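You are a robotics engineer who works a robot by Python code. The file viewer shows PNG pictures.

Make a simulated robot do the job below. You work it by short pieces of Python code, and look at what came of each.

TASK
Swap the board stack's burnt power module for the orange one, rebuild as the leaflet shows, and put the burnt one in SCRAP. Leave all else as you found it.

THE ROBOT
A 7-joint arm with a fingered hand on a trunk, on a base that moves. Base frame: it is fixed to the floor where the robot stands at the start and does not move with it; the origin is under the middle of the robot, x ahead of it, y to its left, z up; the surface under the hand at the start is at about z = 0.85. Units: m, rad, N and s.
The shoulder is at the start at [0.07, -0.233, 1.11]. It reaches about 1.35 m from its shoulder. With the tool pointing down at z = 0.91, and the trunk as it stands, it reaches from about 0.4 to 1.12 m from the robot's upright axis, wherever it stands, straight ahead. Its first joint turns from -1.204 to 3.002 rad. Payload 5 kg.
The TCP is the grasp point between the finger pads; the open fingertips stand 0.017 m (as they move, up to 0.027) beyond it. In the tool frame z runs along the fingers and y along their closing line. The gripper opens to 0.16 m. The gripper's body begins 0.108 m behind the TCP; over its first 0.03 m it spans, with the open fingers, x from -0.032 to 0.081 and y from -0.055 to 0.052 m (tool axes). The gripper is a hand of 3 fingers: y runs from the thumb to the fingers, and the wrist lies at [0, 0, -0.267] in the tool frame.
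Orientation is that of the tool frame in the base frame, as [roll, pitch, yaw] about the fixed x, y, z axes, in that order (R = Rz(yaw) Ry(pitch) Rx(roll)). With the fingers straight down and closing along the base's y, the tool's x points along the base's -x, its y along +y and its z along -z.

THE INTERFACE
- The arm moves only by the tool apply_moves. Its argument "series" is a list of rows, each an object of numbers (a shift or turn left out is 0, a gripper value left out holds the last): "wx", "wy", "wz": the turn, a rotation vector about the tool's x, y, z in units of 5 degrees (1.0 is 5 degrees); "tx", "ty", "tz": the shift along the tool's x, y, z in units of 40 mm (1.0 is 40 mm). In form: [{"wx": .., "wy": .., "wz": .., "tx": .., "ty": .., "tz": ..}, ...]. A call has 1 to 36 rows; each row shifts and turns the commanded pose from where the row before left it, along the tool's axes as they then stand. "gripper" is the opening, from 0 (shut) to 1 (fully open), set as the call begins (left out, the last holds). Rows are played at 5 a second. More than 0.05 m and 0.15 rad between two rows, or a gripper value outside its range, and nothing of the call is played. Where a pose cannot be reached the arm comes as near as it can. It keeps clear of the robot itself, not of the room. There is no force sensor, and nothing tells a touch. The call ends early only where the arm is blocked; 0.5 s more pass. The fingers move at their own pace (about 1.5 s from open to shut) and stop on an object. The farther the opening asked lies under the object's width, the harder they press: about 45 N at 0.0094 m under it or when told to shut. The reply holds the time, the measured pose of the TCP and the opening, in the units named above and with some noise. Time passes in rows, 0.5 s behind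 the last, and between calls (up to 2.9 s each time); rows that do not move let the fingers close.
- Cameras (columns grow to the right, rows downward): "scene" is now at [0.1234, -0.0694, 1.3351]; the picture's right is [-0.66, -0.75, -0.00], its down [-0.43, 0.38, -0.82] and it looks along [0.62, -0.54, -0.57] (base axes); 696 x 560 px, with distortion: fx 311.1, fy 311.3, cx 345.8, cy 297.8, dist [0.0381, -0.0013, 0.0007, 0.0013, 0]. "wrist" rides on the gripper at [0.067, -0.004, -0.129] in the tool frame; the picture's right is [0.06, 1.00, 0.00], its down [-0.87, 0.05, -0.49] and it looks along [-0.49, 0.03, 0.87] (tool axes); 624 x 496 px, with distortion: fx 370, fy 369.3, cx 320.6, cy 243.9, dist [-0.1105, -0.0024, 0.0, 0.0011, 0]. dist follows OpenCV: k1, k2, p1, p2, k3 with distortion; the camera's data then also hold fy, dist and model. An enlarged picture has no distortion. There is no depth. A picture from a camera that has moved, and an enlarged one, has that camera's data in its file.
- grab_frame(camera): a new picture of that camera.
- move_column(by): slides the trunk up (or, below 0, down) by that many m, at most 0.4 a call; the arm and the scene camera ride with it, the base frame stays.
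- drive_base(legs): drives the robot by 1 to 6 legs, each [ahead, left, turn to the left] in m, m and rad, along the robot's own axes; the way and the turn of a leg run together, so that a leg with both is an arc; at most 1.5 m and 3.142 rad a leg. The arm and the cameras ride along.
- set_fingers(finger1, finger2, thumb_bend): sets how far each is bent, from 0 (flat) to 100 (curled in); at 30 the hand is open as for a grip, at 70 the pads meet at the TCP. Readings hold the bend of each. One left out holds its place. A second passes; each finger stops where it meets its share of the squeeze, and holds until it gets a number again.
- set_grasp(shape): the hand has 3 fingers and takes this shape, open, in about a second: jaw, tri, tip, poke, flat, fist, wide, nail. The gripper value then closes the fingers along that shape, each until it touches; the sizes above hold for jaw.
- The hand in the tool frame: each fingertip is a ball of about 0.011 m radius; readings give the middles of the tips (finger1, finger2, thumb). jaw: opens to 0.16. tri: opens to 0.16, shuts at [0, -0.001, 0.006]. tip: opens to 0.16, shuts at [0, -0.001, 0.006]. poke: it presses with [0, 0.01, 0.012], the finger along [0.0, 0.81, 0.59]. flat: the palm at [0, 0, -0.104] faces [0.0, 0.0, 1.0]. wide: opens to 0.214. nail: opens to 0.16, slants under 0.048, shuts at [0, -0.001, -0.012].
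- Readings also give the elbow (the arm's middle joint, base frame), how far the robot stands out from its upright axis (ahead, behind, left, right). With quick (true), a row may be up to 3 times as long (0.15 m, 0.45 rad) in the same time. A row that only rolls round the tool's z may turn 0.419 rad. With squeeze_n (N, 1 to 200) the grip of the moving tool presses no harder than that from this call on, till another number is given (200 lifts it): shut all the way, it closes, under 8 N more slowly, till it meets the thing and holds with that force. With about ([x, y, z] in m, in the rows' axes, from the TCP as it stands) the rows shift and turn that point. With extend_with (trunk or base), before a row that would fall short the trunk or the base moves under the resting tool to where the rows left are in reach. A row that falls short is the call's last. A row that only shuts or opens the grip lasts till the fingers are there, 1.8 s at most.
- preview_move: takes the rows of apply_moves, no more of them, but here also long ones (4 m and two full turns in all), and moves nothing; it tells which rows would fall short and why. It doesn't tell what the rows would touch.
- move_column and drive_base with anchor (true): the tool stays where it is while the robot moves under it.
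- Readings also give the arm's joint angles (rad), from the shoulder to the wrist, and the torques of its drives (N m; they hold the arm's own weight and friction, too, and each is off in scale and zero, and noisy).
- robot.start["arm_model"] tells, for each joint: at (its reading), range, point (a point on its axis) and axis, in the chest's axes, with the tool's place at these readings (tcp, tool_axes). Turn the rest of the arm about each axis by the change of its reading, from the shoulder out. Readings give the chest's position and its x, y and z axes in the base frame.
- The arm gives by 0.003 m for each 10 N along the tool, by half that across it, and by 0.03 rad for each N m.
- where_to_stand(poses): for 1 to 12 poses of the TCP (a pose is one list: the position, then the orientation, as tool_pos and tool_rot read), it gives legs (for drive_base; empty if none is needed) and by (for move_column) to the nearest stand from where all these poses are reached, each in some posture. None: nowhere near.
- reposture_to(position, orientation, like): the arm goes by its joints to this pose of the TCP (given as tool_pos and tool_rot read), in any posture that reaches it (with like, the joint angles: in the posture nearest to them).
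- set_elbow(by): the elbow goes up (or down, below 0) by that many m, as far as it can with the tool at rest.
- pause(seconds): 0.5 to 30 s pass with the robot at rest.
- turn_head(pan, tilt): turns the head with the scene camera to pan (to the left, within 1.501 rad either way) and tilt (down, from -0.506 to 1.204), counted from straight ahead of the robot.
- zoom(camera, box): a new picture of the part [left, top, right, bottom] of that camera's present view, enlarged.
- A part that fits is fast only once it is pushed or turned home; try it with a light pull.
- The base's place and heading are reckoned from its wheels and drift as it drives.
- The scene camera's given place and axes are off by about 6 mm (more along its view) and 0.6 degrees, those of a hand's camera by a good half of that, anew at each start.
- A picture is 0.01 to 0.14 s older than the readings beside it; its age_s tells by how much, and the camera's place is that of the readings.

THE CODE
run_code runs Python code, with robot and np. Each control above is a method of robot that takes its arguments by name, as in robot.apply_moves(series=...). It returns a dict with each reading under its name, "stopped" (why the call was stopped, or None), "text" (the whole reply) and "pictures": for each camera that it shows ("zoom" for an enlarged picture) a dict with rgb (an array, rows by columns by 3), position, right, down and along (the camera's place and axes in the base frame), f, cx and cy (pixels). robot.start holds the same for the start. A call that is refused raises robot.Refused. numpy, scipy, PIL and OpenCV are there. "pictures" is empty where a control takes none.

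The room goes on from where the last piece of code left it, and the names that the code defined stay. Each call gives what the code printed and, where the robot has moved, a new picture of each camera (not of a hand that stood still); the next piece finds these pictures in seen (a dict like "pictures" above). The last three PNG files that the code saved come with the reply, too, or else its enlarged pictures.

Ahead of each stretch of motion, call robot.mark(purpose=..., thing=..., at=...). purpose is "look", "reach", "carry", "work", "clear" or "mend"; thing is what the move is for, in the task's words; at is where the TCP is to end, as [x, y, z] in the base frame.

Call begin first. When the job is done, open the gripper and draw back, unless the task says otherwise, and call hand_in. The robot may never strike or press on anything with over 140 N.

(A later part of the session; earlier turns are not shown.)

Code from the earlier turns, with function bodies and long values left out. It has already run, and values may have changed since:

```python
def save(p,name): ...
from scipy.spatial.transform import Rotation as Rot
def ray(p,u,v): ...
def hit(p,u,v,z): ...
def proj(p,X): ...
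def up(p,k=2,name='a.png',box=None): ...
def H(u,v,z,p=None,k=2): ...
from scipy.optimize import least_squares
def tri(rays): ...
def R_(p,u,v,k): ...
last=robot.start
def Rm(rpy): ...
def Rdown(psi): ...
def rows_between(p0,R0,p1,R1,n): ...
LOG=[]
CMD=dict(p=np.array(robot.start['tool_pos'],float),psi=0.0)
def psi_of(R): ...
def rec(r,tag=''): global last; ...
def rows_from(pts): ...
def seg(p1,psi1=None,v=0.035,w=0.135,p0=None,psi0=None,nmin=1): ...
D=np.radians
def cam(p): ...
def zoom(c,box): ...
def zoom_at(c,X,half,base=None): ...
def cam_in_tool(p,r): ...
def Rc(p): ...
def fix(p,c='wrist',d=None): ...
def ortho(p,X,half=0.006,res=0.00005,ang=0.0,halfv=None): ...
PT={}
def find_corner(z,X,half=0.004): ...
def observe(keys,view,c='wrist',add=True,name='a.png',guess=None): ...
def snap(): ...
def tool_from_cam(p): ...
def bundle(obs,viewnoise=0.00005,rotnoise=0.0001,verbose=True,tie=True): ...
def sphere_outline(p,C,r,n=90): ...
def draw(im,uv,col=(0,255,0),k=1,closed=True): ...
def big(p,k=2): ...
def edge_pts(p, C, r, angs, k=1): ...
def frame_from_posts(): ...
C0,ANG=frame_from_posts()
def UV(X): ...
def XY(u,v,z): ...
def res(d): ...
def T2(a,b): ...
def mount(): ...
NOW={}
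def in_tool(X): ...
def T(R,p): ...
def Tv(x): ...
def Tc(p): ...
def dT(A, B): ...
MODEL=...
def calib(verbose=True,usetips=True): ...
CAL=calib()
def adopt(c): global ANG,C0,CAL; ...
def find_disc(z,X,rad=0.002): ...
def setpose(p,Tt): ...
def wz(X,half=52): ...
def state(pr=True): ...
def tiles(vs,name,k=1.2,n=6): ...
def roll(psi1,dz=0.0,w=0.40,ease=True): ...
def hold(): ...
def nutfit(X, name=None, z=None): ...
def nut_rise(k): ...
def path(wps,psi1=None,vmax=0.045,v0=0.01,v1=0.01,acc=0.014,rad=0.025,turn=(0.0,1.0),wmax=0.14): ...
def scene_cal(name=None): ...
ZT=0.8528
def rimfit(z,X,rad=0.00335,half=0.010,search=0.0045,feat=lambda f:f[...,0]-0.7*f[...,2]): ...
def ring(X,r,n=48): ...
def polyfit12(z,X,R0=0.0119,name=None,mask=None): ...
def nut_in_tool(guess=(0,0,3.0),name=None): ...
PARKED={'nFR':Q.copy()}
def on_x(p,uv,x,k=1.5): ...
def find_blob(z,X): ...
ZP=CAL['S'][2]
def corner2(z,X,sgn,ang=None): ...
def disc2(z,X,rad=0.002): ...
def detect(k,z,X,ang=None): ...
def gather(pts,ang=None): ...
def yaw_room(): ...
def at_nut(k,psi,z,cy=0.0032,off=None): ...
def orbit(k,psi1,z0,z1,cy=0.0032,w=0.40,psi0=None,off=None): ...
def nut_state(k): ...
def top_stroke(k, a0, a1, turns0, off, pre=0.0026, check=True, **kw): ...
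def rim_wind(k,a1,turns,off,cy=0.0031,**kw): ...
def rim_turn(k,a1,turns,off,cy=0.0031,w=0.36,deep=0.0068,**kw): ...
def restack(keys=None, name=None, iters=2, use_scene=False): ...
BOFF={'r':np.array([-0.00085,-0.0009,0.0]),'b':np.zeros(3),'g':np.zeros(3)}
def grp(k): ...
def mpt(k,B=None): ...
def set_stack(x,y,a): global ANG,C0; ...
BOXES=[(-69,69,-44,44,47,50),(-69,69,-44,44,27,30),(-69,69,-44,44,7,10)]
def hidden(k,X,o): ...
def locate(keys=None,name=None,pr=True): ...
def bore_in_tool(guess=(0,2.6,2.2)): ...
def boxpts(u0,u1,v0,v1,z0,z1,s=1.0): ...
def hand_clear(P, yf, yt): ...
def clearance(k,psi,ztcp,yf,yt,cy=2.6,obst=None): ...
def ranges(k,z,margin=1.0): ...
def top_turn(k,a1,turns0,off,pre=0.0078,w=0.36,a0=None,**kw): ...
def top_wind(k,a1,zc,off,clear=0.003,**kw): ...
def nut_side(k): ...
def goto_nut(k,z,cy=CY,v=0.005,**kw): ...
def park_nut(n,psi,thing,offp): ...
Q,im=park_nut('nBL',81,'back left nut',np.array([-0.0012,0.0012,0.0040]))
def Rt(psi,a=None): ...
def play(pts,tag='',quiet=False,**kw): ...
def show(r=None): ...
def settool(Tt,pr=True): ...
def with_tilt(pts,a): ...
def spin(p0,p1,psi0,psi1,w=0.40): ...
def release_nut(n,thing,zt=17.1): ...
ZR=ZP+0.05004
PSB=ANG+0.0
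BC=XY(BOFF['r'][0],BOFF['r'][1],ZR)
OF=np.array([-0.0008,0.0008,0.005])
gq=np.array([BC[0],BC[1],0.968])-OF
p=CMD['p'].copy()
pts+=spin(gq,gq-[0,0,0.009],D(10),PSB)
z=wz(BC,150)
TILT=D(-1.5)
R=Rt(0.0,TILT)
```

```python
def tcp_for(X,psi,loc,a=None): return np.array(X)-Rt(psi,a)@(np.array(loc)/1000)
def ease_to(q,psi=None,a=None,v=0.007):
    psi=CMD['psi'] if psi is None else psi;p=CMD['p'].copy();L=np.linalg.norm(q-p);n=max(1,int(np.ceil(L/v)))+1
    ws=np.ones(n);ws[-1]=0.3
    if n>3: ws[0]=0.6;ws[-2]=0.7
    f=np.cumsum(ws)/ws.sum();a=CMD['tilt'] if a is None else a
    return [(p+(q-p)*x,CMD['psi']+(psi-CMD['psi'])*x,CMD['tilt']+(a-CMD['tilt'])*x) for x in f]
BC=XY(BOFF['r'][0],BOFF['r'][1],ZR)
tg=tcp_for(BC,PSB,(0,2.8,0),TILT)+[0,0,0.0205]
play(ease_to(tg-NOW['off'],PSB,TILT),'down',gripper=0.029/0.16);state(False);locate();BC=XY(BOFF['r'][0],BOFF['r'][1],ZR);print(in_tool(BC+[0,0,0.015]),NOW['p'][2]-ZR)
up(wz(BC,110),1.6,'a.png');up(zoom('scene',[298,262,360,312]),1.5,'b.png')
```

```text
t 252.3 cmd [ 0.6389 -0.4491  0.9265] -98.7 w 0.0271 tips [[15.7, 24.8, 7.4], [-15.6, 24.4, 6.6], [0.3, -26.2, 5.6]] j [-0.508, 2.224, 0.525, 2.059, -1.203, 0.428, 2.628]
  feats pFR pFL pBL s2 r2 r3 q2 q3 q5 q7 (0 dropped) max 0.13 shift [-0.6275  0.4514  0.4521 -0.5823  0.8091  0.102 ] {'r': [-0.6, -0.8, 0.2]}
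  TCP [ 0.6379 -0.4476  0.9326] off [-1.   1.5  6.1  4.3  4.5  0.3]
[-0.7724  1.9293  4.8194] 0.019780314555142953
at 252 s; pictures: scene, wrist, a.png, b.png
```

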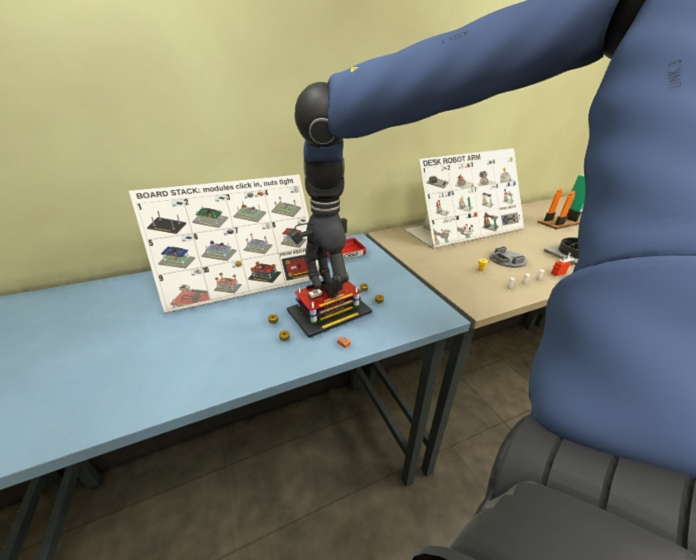

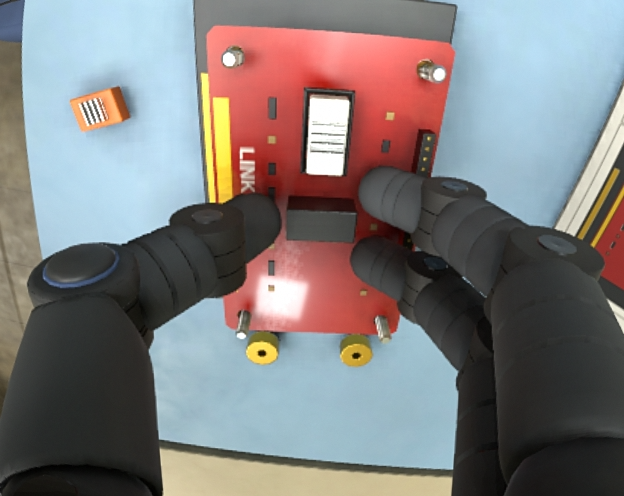

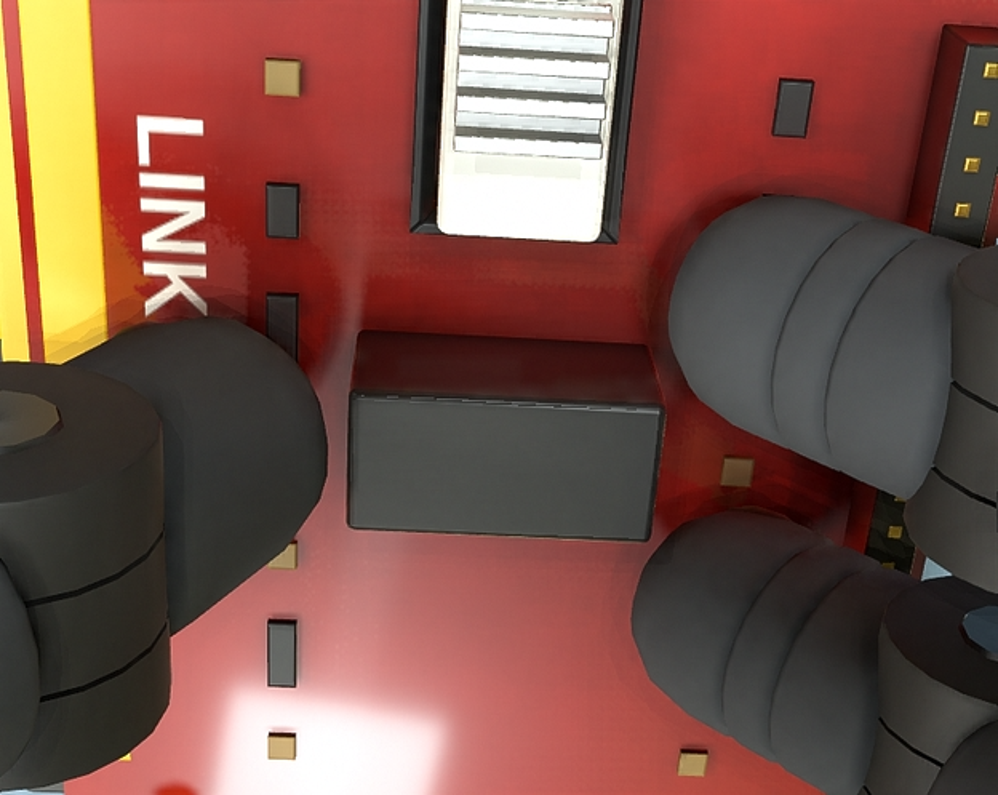

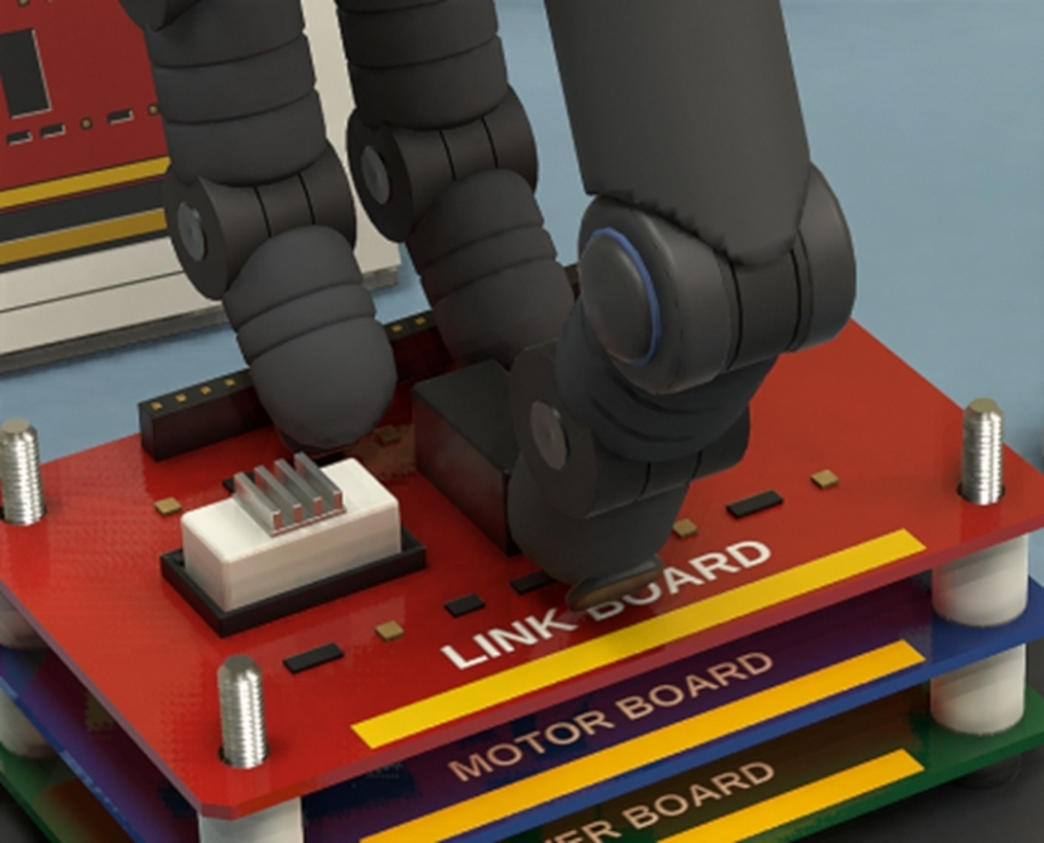

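```python
def body_pose(keys,Tg,z0,name=None,pr=True,iters=2):
    # 6-dof pose of a board (origin: middle of its top face) from its marks; Tg is the guess in the base frame
    loc={k:np.array([MODEL[k][0],MODEL[k][1],MODEL[k][2]-z0])/1000 for k in keys}
    global ANG
    A0=ANG
    for it in range(iters):
        ANG=np.arctan2(Tg[1,0],Tg[0,0])
        try: obs,vs=gather({k:(Tg@np.append(v,1))[:3] for k,v in loc.items()})
        finally: ANG=A0
        I=np.linalg.inv(NOW['T']@CAL['X'])
        def res(x,obs):
            M=I@Tg@Tv(x);out=[]
            for o in obs:
                c=M@np.append(loc[o['k']],1);out+=list((c[:2]/c[2]-o['xy'])*c[2]/0.00008)
            return np.array(out+list(x/[0.005,0.005,0.003,0.03,0.03,0.05]))
        good=list(obs)
        while True:
            s=least_squares(res,np.zeros(6),args=(good,),x_scale=0.001,loss='soft_l1',f_scale=1.5)
            e=np.linalg.norm(s.fun[:-6].reshape(-1,2),axis=1)*0.08
            if len(e)==0 or e.max()<0.3: break
            good.pop(int(e.argmax()))
        Tg=Tg@Tv(s.x)
    sd=np.sqrt(np.diag(np.linalg.inv(s.jac.T@s.jac)))
    if name: tiles(vs,name,1.0,8)
    if pr:
        Rs=Rot.from_euler('z',ANG).as_matrix();rv=Rot.from_matrix(Rs.T@Tg[:3,:3]).as_rotvec()
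        print('  board',' '.join(o['k'] for o in good),'| uvz',UV(Tg[:3,3]).round(2),'rot deg',np.degrees(rv).round(2),'sd',(sd[:3]*1000).round(2),np.degrees(sd[3:]).round(2),'| in tool',in_tool(Tg[:3,3]).round(2))
    return Tg
RK=[k for k in MODEL if k[0] in 'rq'];PK=['pFR','pFL','pBR','pBL','s1','s2','s3','s4']
def Tstack(u,v,z,a=0): return T(Rot.from_euler('z',ANG+a).as_matrix(),XY(u,v,z))
robot.mark(purpose='carry',thing='red link board',at=list(XY(-0.285,-0.05,ZT+0.022)))
q=CMD['p']+NOW['R']@np.array([-0.0008,-0.0006,0.0013])
play([(q,PSB)],'set',quiet=True)
play(hold(),'close',gripper=0.016/0.16,squeeze_n=8);state(False);locate(PK);Tb=body_pose(RK,Tstack(*BOFF['r'][:2],ZR),50.04);GR=np.linalg.inv(NOW['T'])@Tb
sh=XY(0,0,0)-np.array([*Tb[:2,3],0])
play(ease_to(q+sh+[0,0,0.005],v=0.002),'lift');state(False);locate(PK);Tb=body_pose(RK,NOW['T']@GR,50.04)
up(wz(BC,110),1.6,'a.png');up(zoom('scene',[290,262,372,328]),1.5,'b.png')
```

```text
t 254.0 cmd [ 0.6382 -0.4498  0.9252] -98.7 w 0.0173 tips [[15.1, 18.9, 6.1], [-15.2, 18.3, 6.4], [-0.3, -20.2, 5.6]] j [-0.506, 2.22, 0.524, 2.059, -1.204, 0.424, 2.627]
  feats pFR pFL pBL s2 (0 dropped) max 0.04 shift [-0.0358 -0.5362  0.2284 -0.9301 -0.448   0.925 ] {'r': [-0.6, -0.8, 0.2]}
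  TCP [ 0.6372 -0.4493  0.9318] off [-1.   0.5  6.6  4.1  2.7  0.4]
  board r2 r3 q2 q7 | uvz [ -0.08   0.55 913.88] rot deg [ 0.34 -0.69 -0.17] sd [0.06 0.07 0.88] [0.86 1.18 0.15] | in tool [ 0.48  3.38 18.04]
t 255.3 cmd [ 0.6376 -0.4498  0.9302] -98.7 w 0.017 tips [[15.8, 17.9, 6.4], [-15.2, 18.3, 6.4], [-0.3, -20.2, 5.6]] j [-0.497, 2.222, 0.524, 2.058, -1.208, 0.433, 2.623]
  feats pFR pFL pBR pBL s2 (0 dropped) max 0.05 shift [-0.3111 -0.3361 -0.1475 -0.6901 -0.6073 -0.2709] {'r': [-0.6, -0.8, 0.2]}
  TCP [ 0.6371 -0.4495  0.9369] off [-0.5  0.3  6.7  4.2  3.2 -0. ]
  board r2 r3 q2 q7 | uvz [  0.17   0.41 919.2 ] rot deg [-0.15 -1.05 -0.3 ] sd [0.06 0.07 0.89] [0.84 1.2  0.14] | in tool [ 0.47  3.33 17.81]
at 255 s; pictures: scene, wrist, a.png, b.png
```

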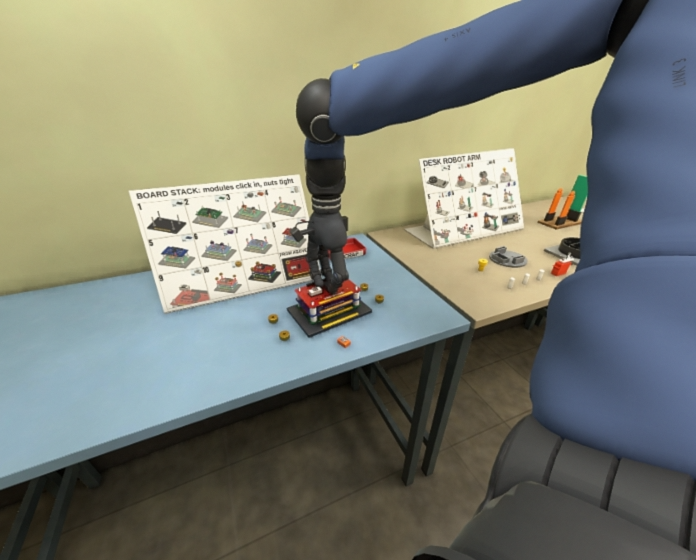

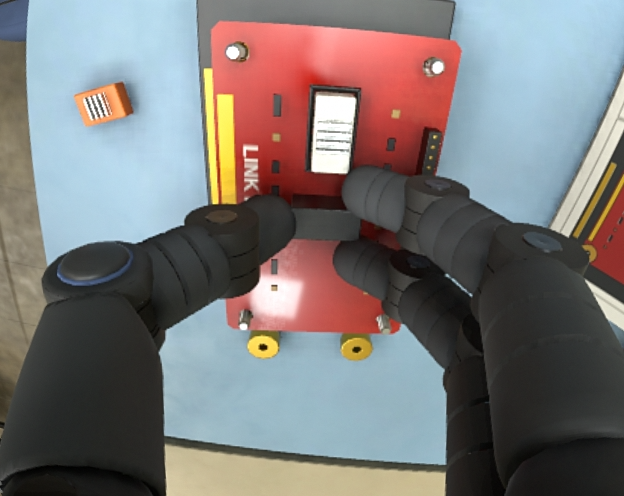

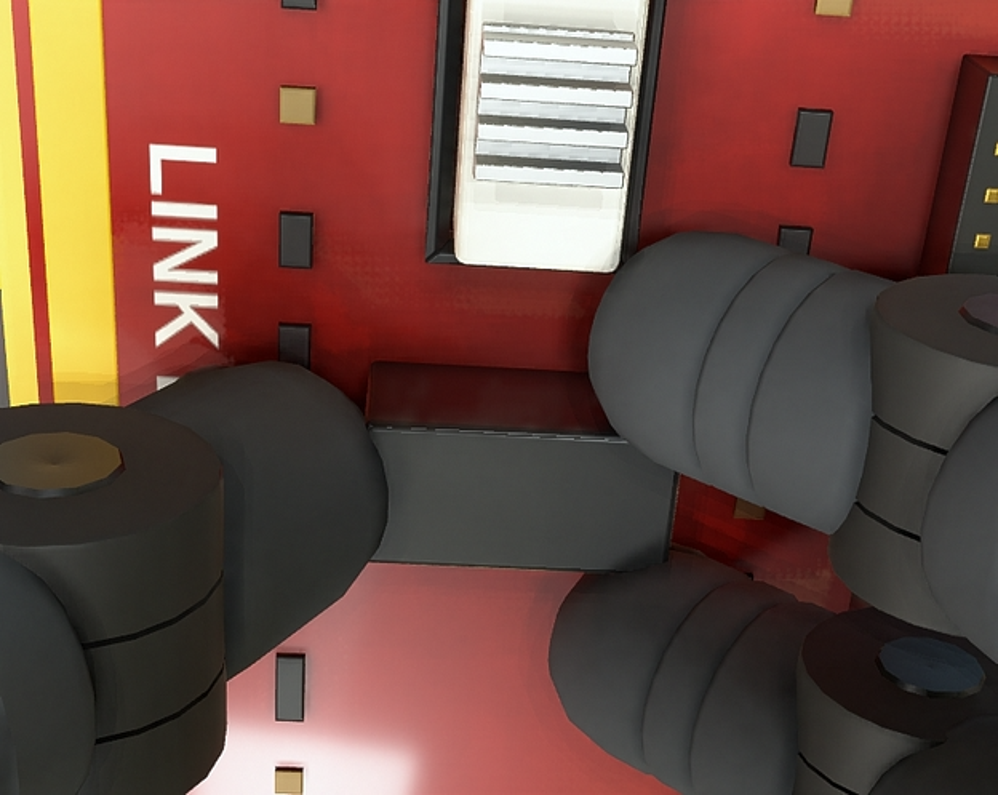

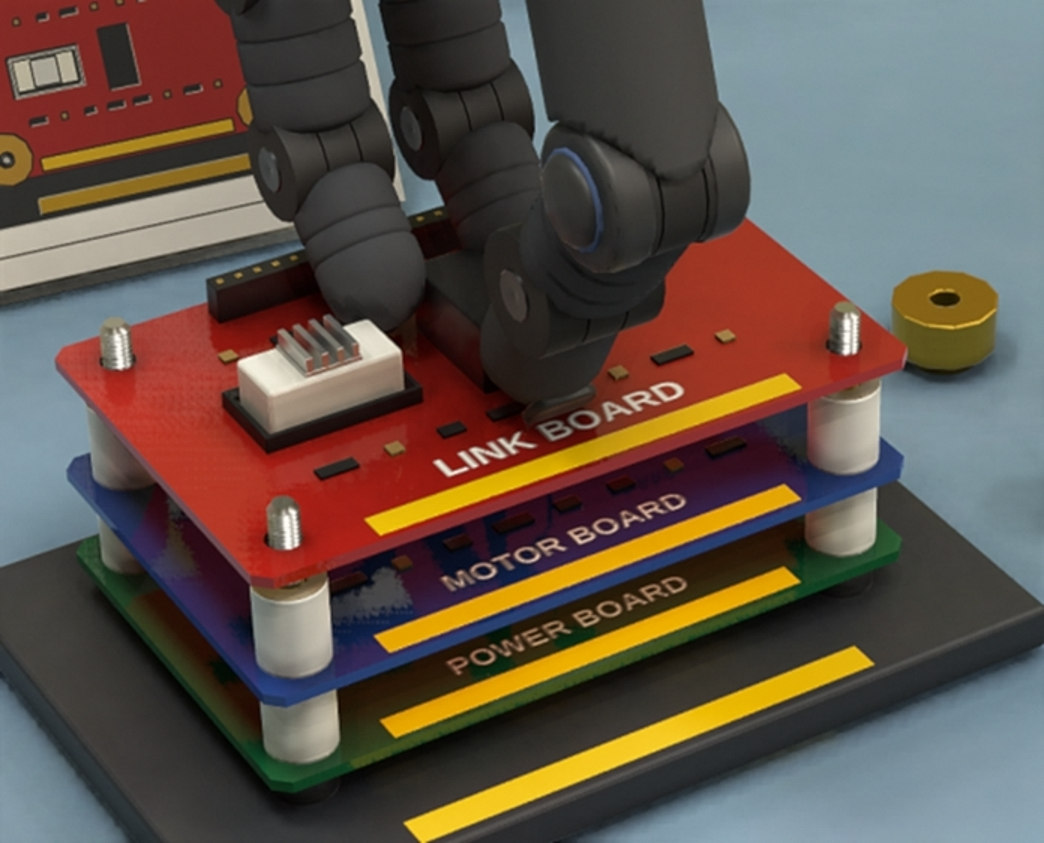

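```python
GR=np.linalg.inv(NOW['T'])@Tb
def preview(p1,psi1):
    r=robot.preview_move(series=rows_between(CMD['p'],Rt(CMD['psi']),np.array(p1),Rt(psi1),12));return r['text'].split('\n')[0]
BP={'r':(-0.335,0.055),'b':(-0.29,-0.045)};PSP=PSB+D(27)
for k,uv in BP.items(): print(k,XY(*uv,0),preview(XY(*uv,0.872),PSP),preview(XY(*uv,0.95),PSP))
g=XY(*BP['r'],ZT+0.003+0.0183+0.004);robot.mark(purpose='carry',thing='red link board',at=list(g))
p=CMD['p'].copy();gq=g-np.array([-0.001,0.0005,0.007])
pts=path([[p[0],p[1],0.962],[gq[0],gq[1],0.945],gq],PSP,v0=0.003,v1=0.003,acc=0.005,vmax=0.04,rad=[0.008,0.05],turn=(0.1,0.8))
print(len(pts));play(pts,'carry');state();Tb=body_pose(RK,NOW['T']@GR,50.04)
up(zoom('scene',[170,290,270,370]),1.5,'b.png')
```

```text
r [ 0.7456 -0.1265  0.    ] would fall short: row 12 (row 12: joint 1, 2 at its end (1 is at the shoulder); short by 0.011 m and 0.017 rad; another posture of the arm reaches the last pose; with extend_with the robot looks for a place from which the rows are in reach) would fall short: row 12 (row 12: joint 2, 5 at its end (1 is at the shoulder); short by 0.011 m and 0.017 rad; another posture of the arm reaches the last pose; with extend_with the robot looks for a place from which the rows are in reach)
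b [ 0.6399 -0.1558  0.    ] every row is in reach every row is in reach
18
t 258.8 cmd [ 0.7466 -0.127   0.8711] -71.7 w 0.0165 tips [[15.3, 18.9, 5.9], [-14.8, 17.6, 6.2], [-0.3, -20.2, 5.6]] j [-1.152, 2.564, 1.351, 1.861, -1.464, 0.309, 2.513]
  TCP [ 0.7389 -0.1294  0.9198] off [-7.7 -2.4 48.7  5.9 -3.   3.9]
  board r2 r3 q0 q2 q7 | uvz [-333.51   52.53  901.24] rot deg [-0.    0.13 27.19] sd [0.05 0.05 0.21] [0.69 0.18 0.09] | in tool [ 0.37  3.83 18.68]
at 259 s; pictures: scene, wrist, b.png
```

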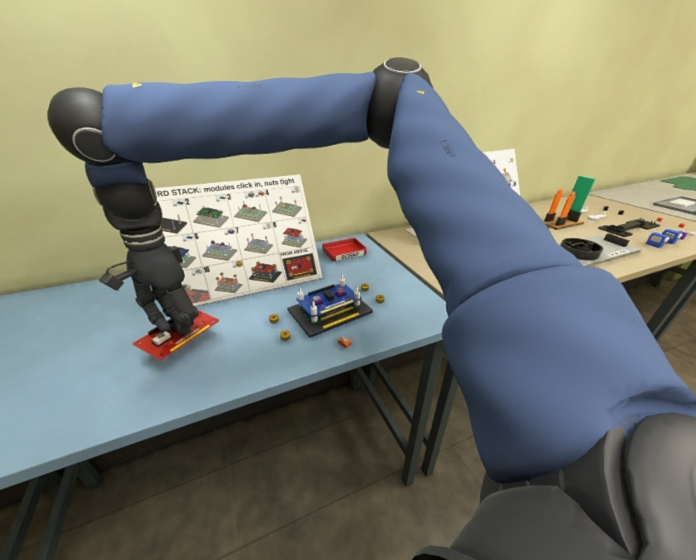

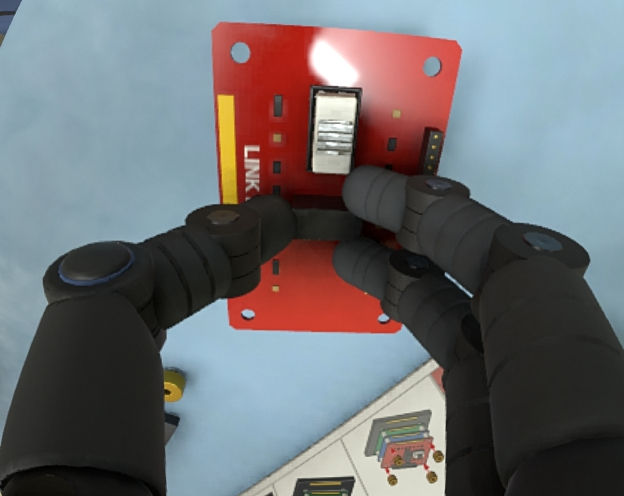

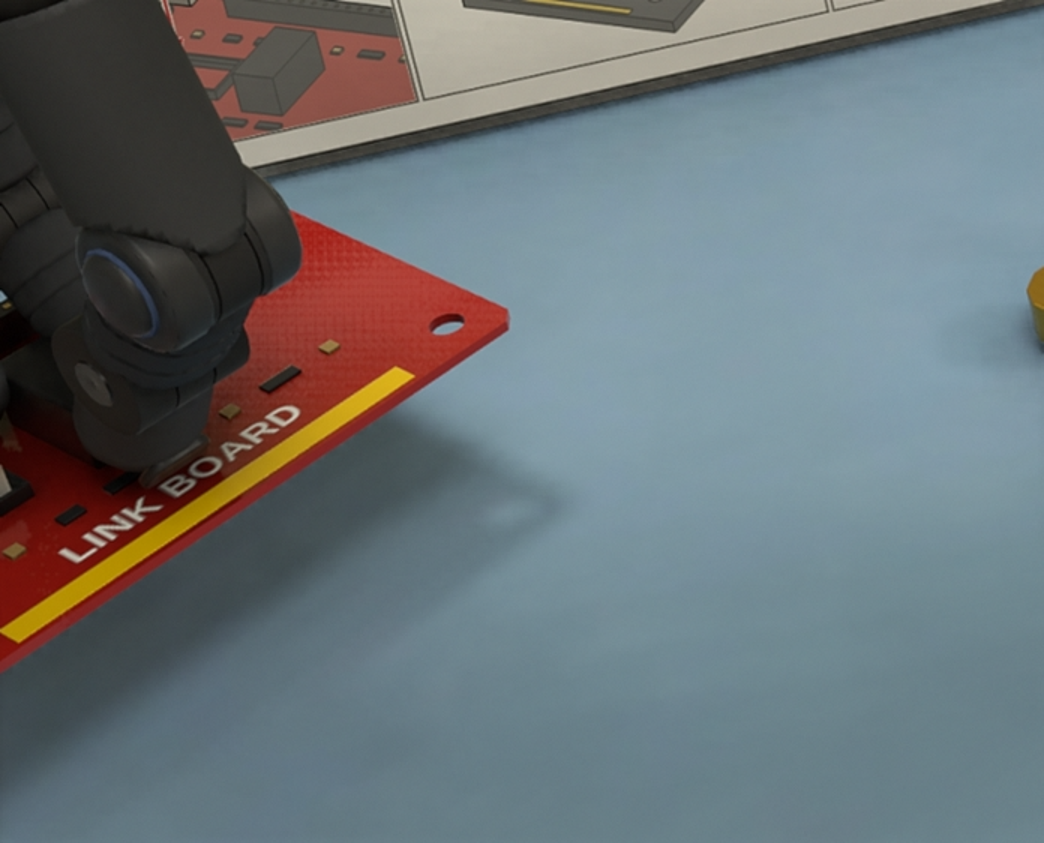

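```python
print(last['text'])
r=robot.preview_move(series=[dict(tx=0.0)]);print(r['text'])
tips=np.array(r['fingertips at the last pose, as now bent (base frame)']);print((tips-np.array(last['fingertips'])@Rt(CMD['psi']).T).mean(0),NOW['p'])
CMD['p']=NOW['p']-np.array([-0.001,0.0005,0.002])
for uv in [(-0.245,0.065),(-0.235,0.06),(-0.25,-0.05),(-0.29,-0.045),(-0.33,-0.05)]:
    for ps in (PSP,PSB+D(10)):
        print(uv,round(np.degrees(ps)),XY(*uv,0)[:2],preview(XY(*uv,0.872),ps)[:110])
```

```text
t: 258.8
tool_pos: [0.739, -0.1289, 0.92]
tool_rot: [3.11, -0.003, 1.893]
grip_width: 0.0165
shape: jaw
bend: [66.0, 67.0, 66.0]
fingertips: [[0.0153, 0.0189, 0.0059], [-0.0148, 0.0176, 0.0062], [-0.0003, -0.0202, 0.0056]]
joint angles: [-1.152, 2.564, 1.351, 1.861, -1.464, 0.309, 2.513]
joint torques: [46.15, 2.83, 16.91, -3.92, 0.32, -0.1, 0.03]
elbow: [0.5256, -0.5072, 1.3021]
out of reach, approached as far as the arm can: row 15 (row 15: joint 1, 2, 5 at its end (1 is at the shoulder); short by 0.011 m and 0.017 rad)
joints allow a turn about the tool's z of: [0.349, -5.411]
trunk travel left (down, up): [-0.5, 0.44]
robot x, y, heading: [0.0003, 0.0034, -0.008]
stands out: [0.812, 0.28, 0.28, 0.599]
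chest position: [0.0045, -0.0033, 1.1104]
chest axes: [[1.0, 0.0, -0.0045], [0.0, 1.0, 0.0034], [0.0045, -0.0034, 1.0]]
head pan, tilt: [-0.716, 0.602]
every row is in reach
fingertips at the last pose, as now bent (base frame): [[0.756, -0.108, 0.913], [0.764, -0.137, 0.912], [0.724, -0.135, 0.912]]
[ 0.7427 -0.1285  0.9181] [ 0.7389 -0.1294  0.9198]
(-0.245, 0.065) -72 [ 0.7418 -0.217 ] every row is in reach
(-0.245, 0.065) -89 [ 0.7418 -0.217 ] every row is in reach
(-0.235, 0.06) -72 [ 0.7354 -0.2261] every row is in reach
(-0.235, 0.06) -89 [ 0.7354 -0.2261] every row is in reach
(-0.25, -0.05) -72 [ 0.6289 -0.1946] every row is in reach
(-0.25, -0.05) -89 [ 0.6289 -0.1946] every row is in reach
(-0.29, -0.045) -72 [ 0.6399 -0.1558] every row is in reach
(-0.29, -0.045) -89 [ 0.6399 -0.1558] every row is in reach
(-0.33, -0.05) -72 [ 0.641  -0.1155] every row is in reach
(-0.33, -0.05) -89 [ 0.641  -0.1155] every row is in reach
at 259 s; pictures: scene, wrist
```

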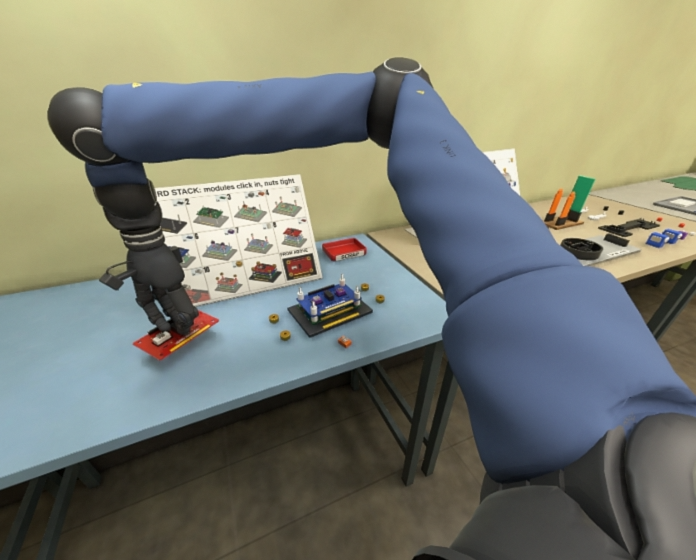

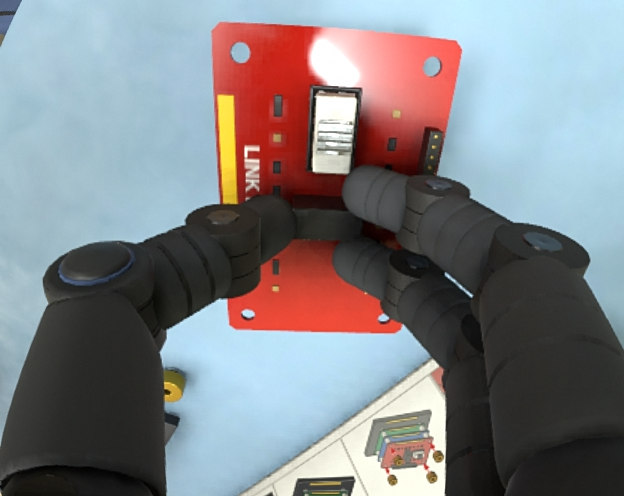

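```python
FK='fingertips at the last pose, as now bent (base frame)'
def resync(pr=True):
    def tp(**row): return np.array(robot.preview_move(series=[row])[FK]).mean(0)
    ax=np.stack([(tp(**{k:25.0})-tp(**{k:-25.0}))/2 for k in ('tx','ty','tz')],1);U,_,Vt=np.linalg.svd(ax);R=U@Vt
    m=np.array(last['fingertips']).mean(0);ps=[]
    for i in range(8):
        d=np.random.uniform(-1,1,3)*0.1;ps.append(tp(tx=d[0],ty=d[1],tz=d[2])-R@(d*0.04+m))
    p=np.mean(ps,0);e=Rot.from_matrix(R@Rt(CMD['psi']).T).as_rotvec()
    if pr: print('robot command',p,'mine',CMD['p'],'rot diff mrad',e*1000,'norms',np.linalg.norm(ax,axis=0))
    return p,R
p_,R_cmd=resync()
```

```text
robot command [ 0.7424 -0.1287  0.9182] mine [ 0.7399 -0.1299  0.9178] rot diff mrad [ 9.03   -5.1599  4.8915] norms [1.0001 0.9999 1.0001]
at 259 s; pictures: scene, wrist
```

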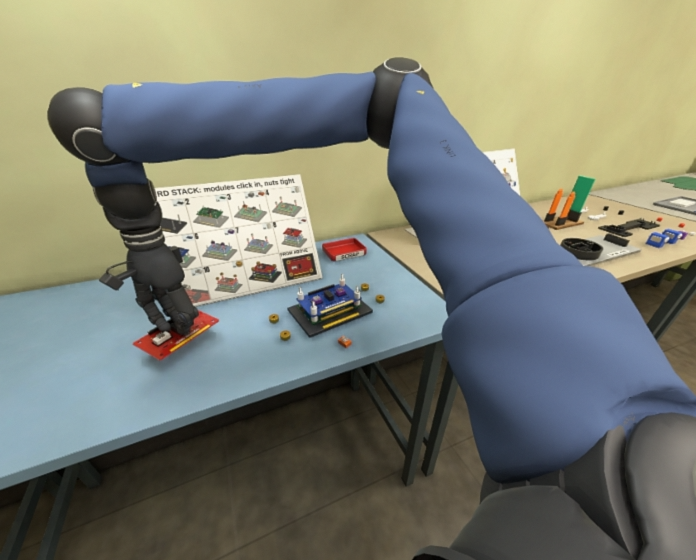

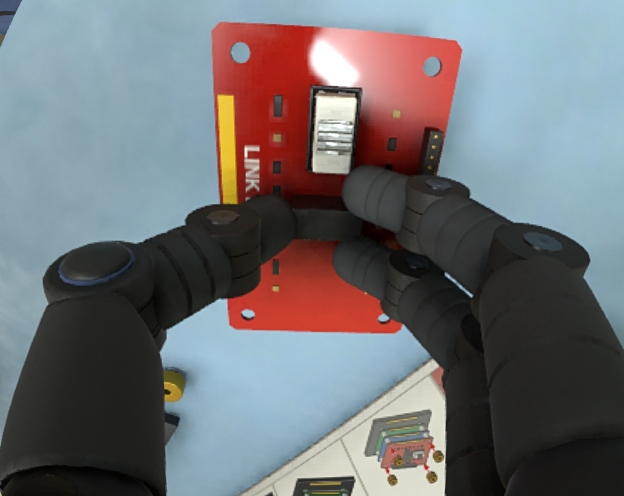

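```python
def play(pts,tag='',quiet=False,sync=None,**kw):
    for i in range(0,len(pts),36):
        part=pts[i:i+36];rows=[];p=CMD['p'].copy();R=Rt(CMD['psi']);a=CMD['tilt']
        if (sync if sync is not None else np.linalg.norm(part[0][0]-p)>0.002) and abs(part[0][1]-CMD['psi'])<0.12:
            p2,R2=resync(False)
            if np.linalg.norm(p2-p)>0.0005 or np.linalg.norm(Rot.from_matrix(R2@R.T).as_rotvec())>0.001:
                print('  resync',((p2-p)*1000).round(1),(Rot.from_matrix(R2@R.T).as_rotvec()*1000).round(1));p,R=p2,R2
        for e in part:
            a=e[2] if len(e)>2 else a;R1=Rt(e[1],a);t=R.T@(np.array(e[0])-p)/0.04;w=Rot.from_matrix(R.T@R1).as_rotvec()/np.radians(5)
            row={k:float(v) for k,v in zip(['tx','ty','tz','wx','wy','wz'],[*t,*w]) if abs(v)>1e-7};rows.append(row or dict(tx=0.0));p=np.array(e[0],float);R=R1
        pv=robot.preview_move(series=rows)['text']
        if not pv.startswith('every row'): print(pv);raise RuntimeError('out of reach; nothing moved')
        r=robot.apply_moves(series=rows,**kw)
        CMD.update(p=p,psi=part[-1][1],tilt=a);rec(r,tag);LOG[-1]['tilt']=a
        if r['stopped'] or 'out of reach' in r['text']: print('STOPPED',r['text']);raise RuntimeError('stopped')
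    if not quiet: show(r)
    return r
CMD['p']=p_.copy()
BP={'r':(-0.255,0.06),'b':(-0.255,-0.055)};PSP=PSB+D(20)
g=XY(*BP['r'],ZT+0.003+0.0186+0.004);robot.mark(purpose='carry',thing='red link board',at=list(g))
gq=g-np.array([-0.002,0.0005,0.003])
play(path([gq+[0,0.01,0.015],gq],PSP,v0=0.005,v1=0.003,acc=0.006,rad=0.012,turn=(0.1,0.8)),'carry',sync=True);state();Tb=body_pose(RK,NOW['T']@GR,50.04)
up(zoom('scene',[185,295,285,375]),1.5,'b.png')
```

```text
resync [ 0. -0.  0.] [ 9.  -5.2  4.9]
t 260.7 cmd [ 0.7404 -0.2068  0.8754] -78.7 w 0.0144 tips [[14.8, 18.4, 7.1], [-14.8, 17.6, 6.2], [-0.3, -20.2, 5.6]] j [-0.976, 2.522, 0.984, 1.913, -1.197, 0.351, 2.595]
  TCP [ 0.7412 -0.2065  0.8743] off [ 0.8  0.4 -1.1  0.   3.6  1.2]
  board r2 r3 q0 q2 q7 | uvz [-256.74   66.81  855.24] rot deg [ 0.26 -1.63 20.39] sd [0.05 0.05 0.23] [0.74 0.18 0.08] | in tool [-0.05  3.83 19.15]
at 261 s; pictures: scene, wrist, b.png
```

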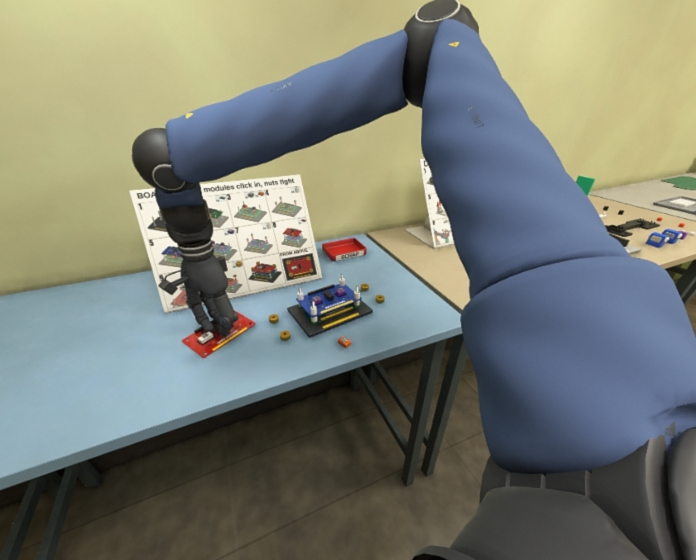

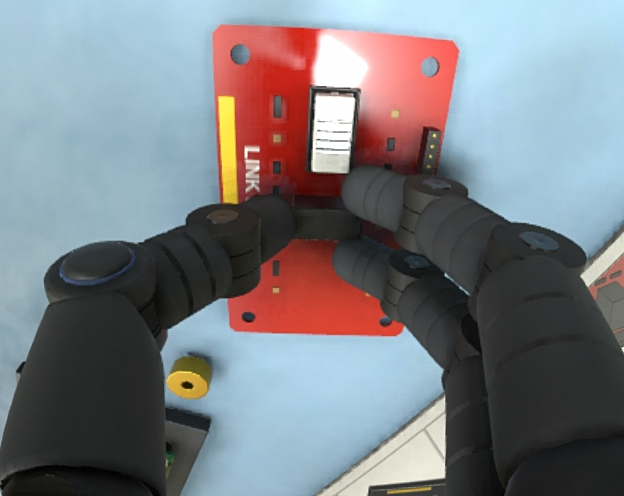

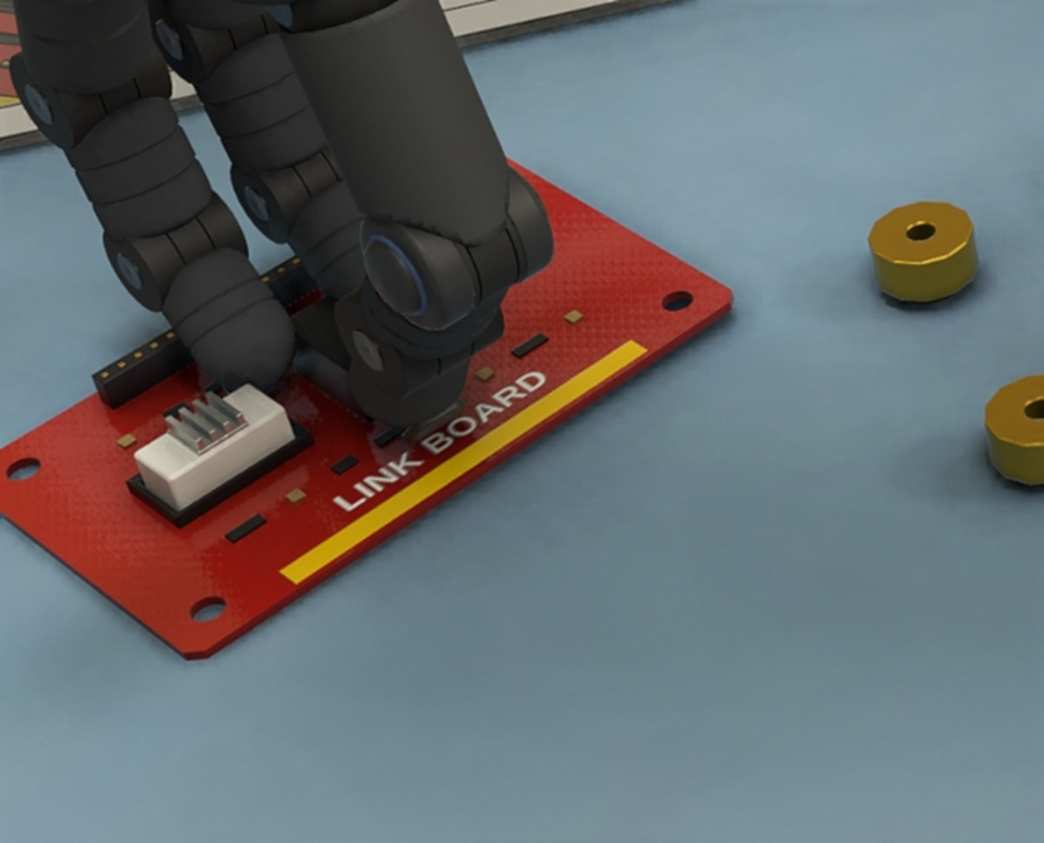

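```python
robot.mark(purpose='clear',thing='red link board',at=list(NOW['p']+[0,0,0.08]))
play(hold(),'open',gripper=0.029/0.16,quiet=True);state();TRED=body_pose(RK,NOW['T']@GR,50.04)
ZB=ZP+0.03004
robot.mark(purpose='reach',thing='back left spacer',at=[*PT['pBL'][:2],ZB+0.018])
BOXES[:]=BOXES[1:];KEYS=[k for k in MODEL if k[0] in 'psb']
p=CMD['p'].copy();gq=np.array([*PT['pBL'][:2],0.957])
pts=with_tilt(path([[p[0],p[1],0.96],gq+[0,0,0.004],gq],D(-100),v0=0.006,v1=0.004,rad=[0.04,0.004],turn=(0.2,0.95)),0.0)
play(pts,'toSp',gripper=0.03/0.16);state(False);locate();print(in_tool(PT['pBL']))
ZBL=setpose(zoom('wrist',[150,150,430,373]),NOW['T']);up(ZBL,2,'a.png')
up(zoom('scene',[283,268,375,342]),2,'b.png')
```

```text
TCP [ 0.7411 -0.2061  0.8746] off [ 0.7  0.7 -0.8 -0.1  3.5  1.4]
  board  | uvz [-257.37   66.01  856.88] rot deg [ 0.09 -1.23 19.78] sd [5. 5. 3.] [1.72 1.72 2.86] | in tool [ 0.47  3.33 17.81]
  resync [ 0.4  0.3 -0.6] [-0.1 -0.2 -0.1]
t 263.8 cmd [ 0.6841 -0.3953  0.957 ] -100.0 w 0.0291 tips [[15.3, 25.1, 6.9], [-15.2, 26.8, 5.5], [0.3, -26.9, 5.0]] j [-0.63, 2.316, 0.688, 1.96, -1.244, 0.492, 2.688]
  feats pFR pFL pBR s2 b1 b2 b3 b4 (0 dropped) max 0.08 shift [-0.4404 -0.6919  0.4317 -0.4661 -0.1358 -1.2098] {'r': [-0.6, -0.8, 0.2], 'b': [-0.2, -0.4, 2.0]}
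  TCP [ 0.6846 -0.3938  0.959 ] off [ 0.4  1.5  2.   2.6 -1.  -0.5]
[-1.6564 -0.1873 31.9946]
at 264 s; pictures: scene, wrist, a.png, b.png
```

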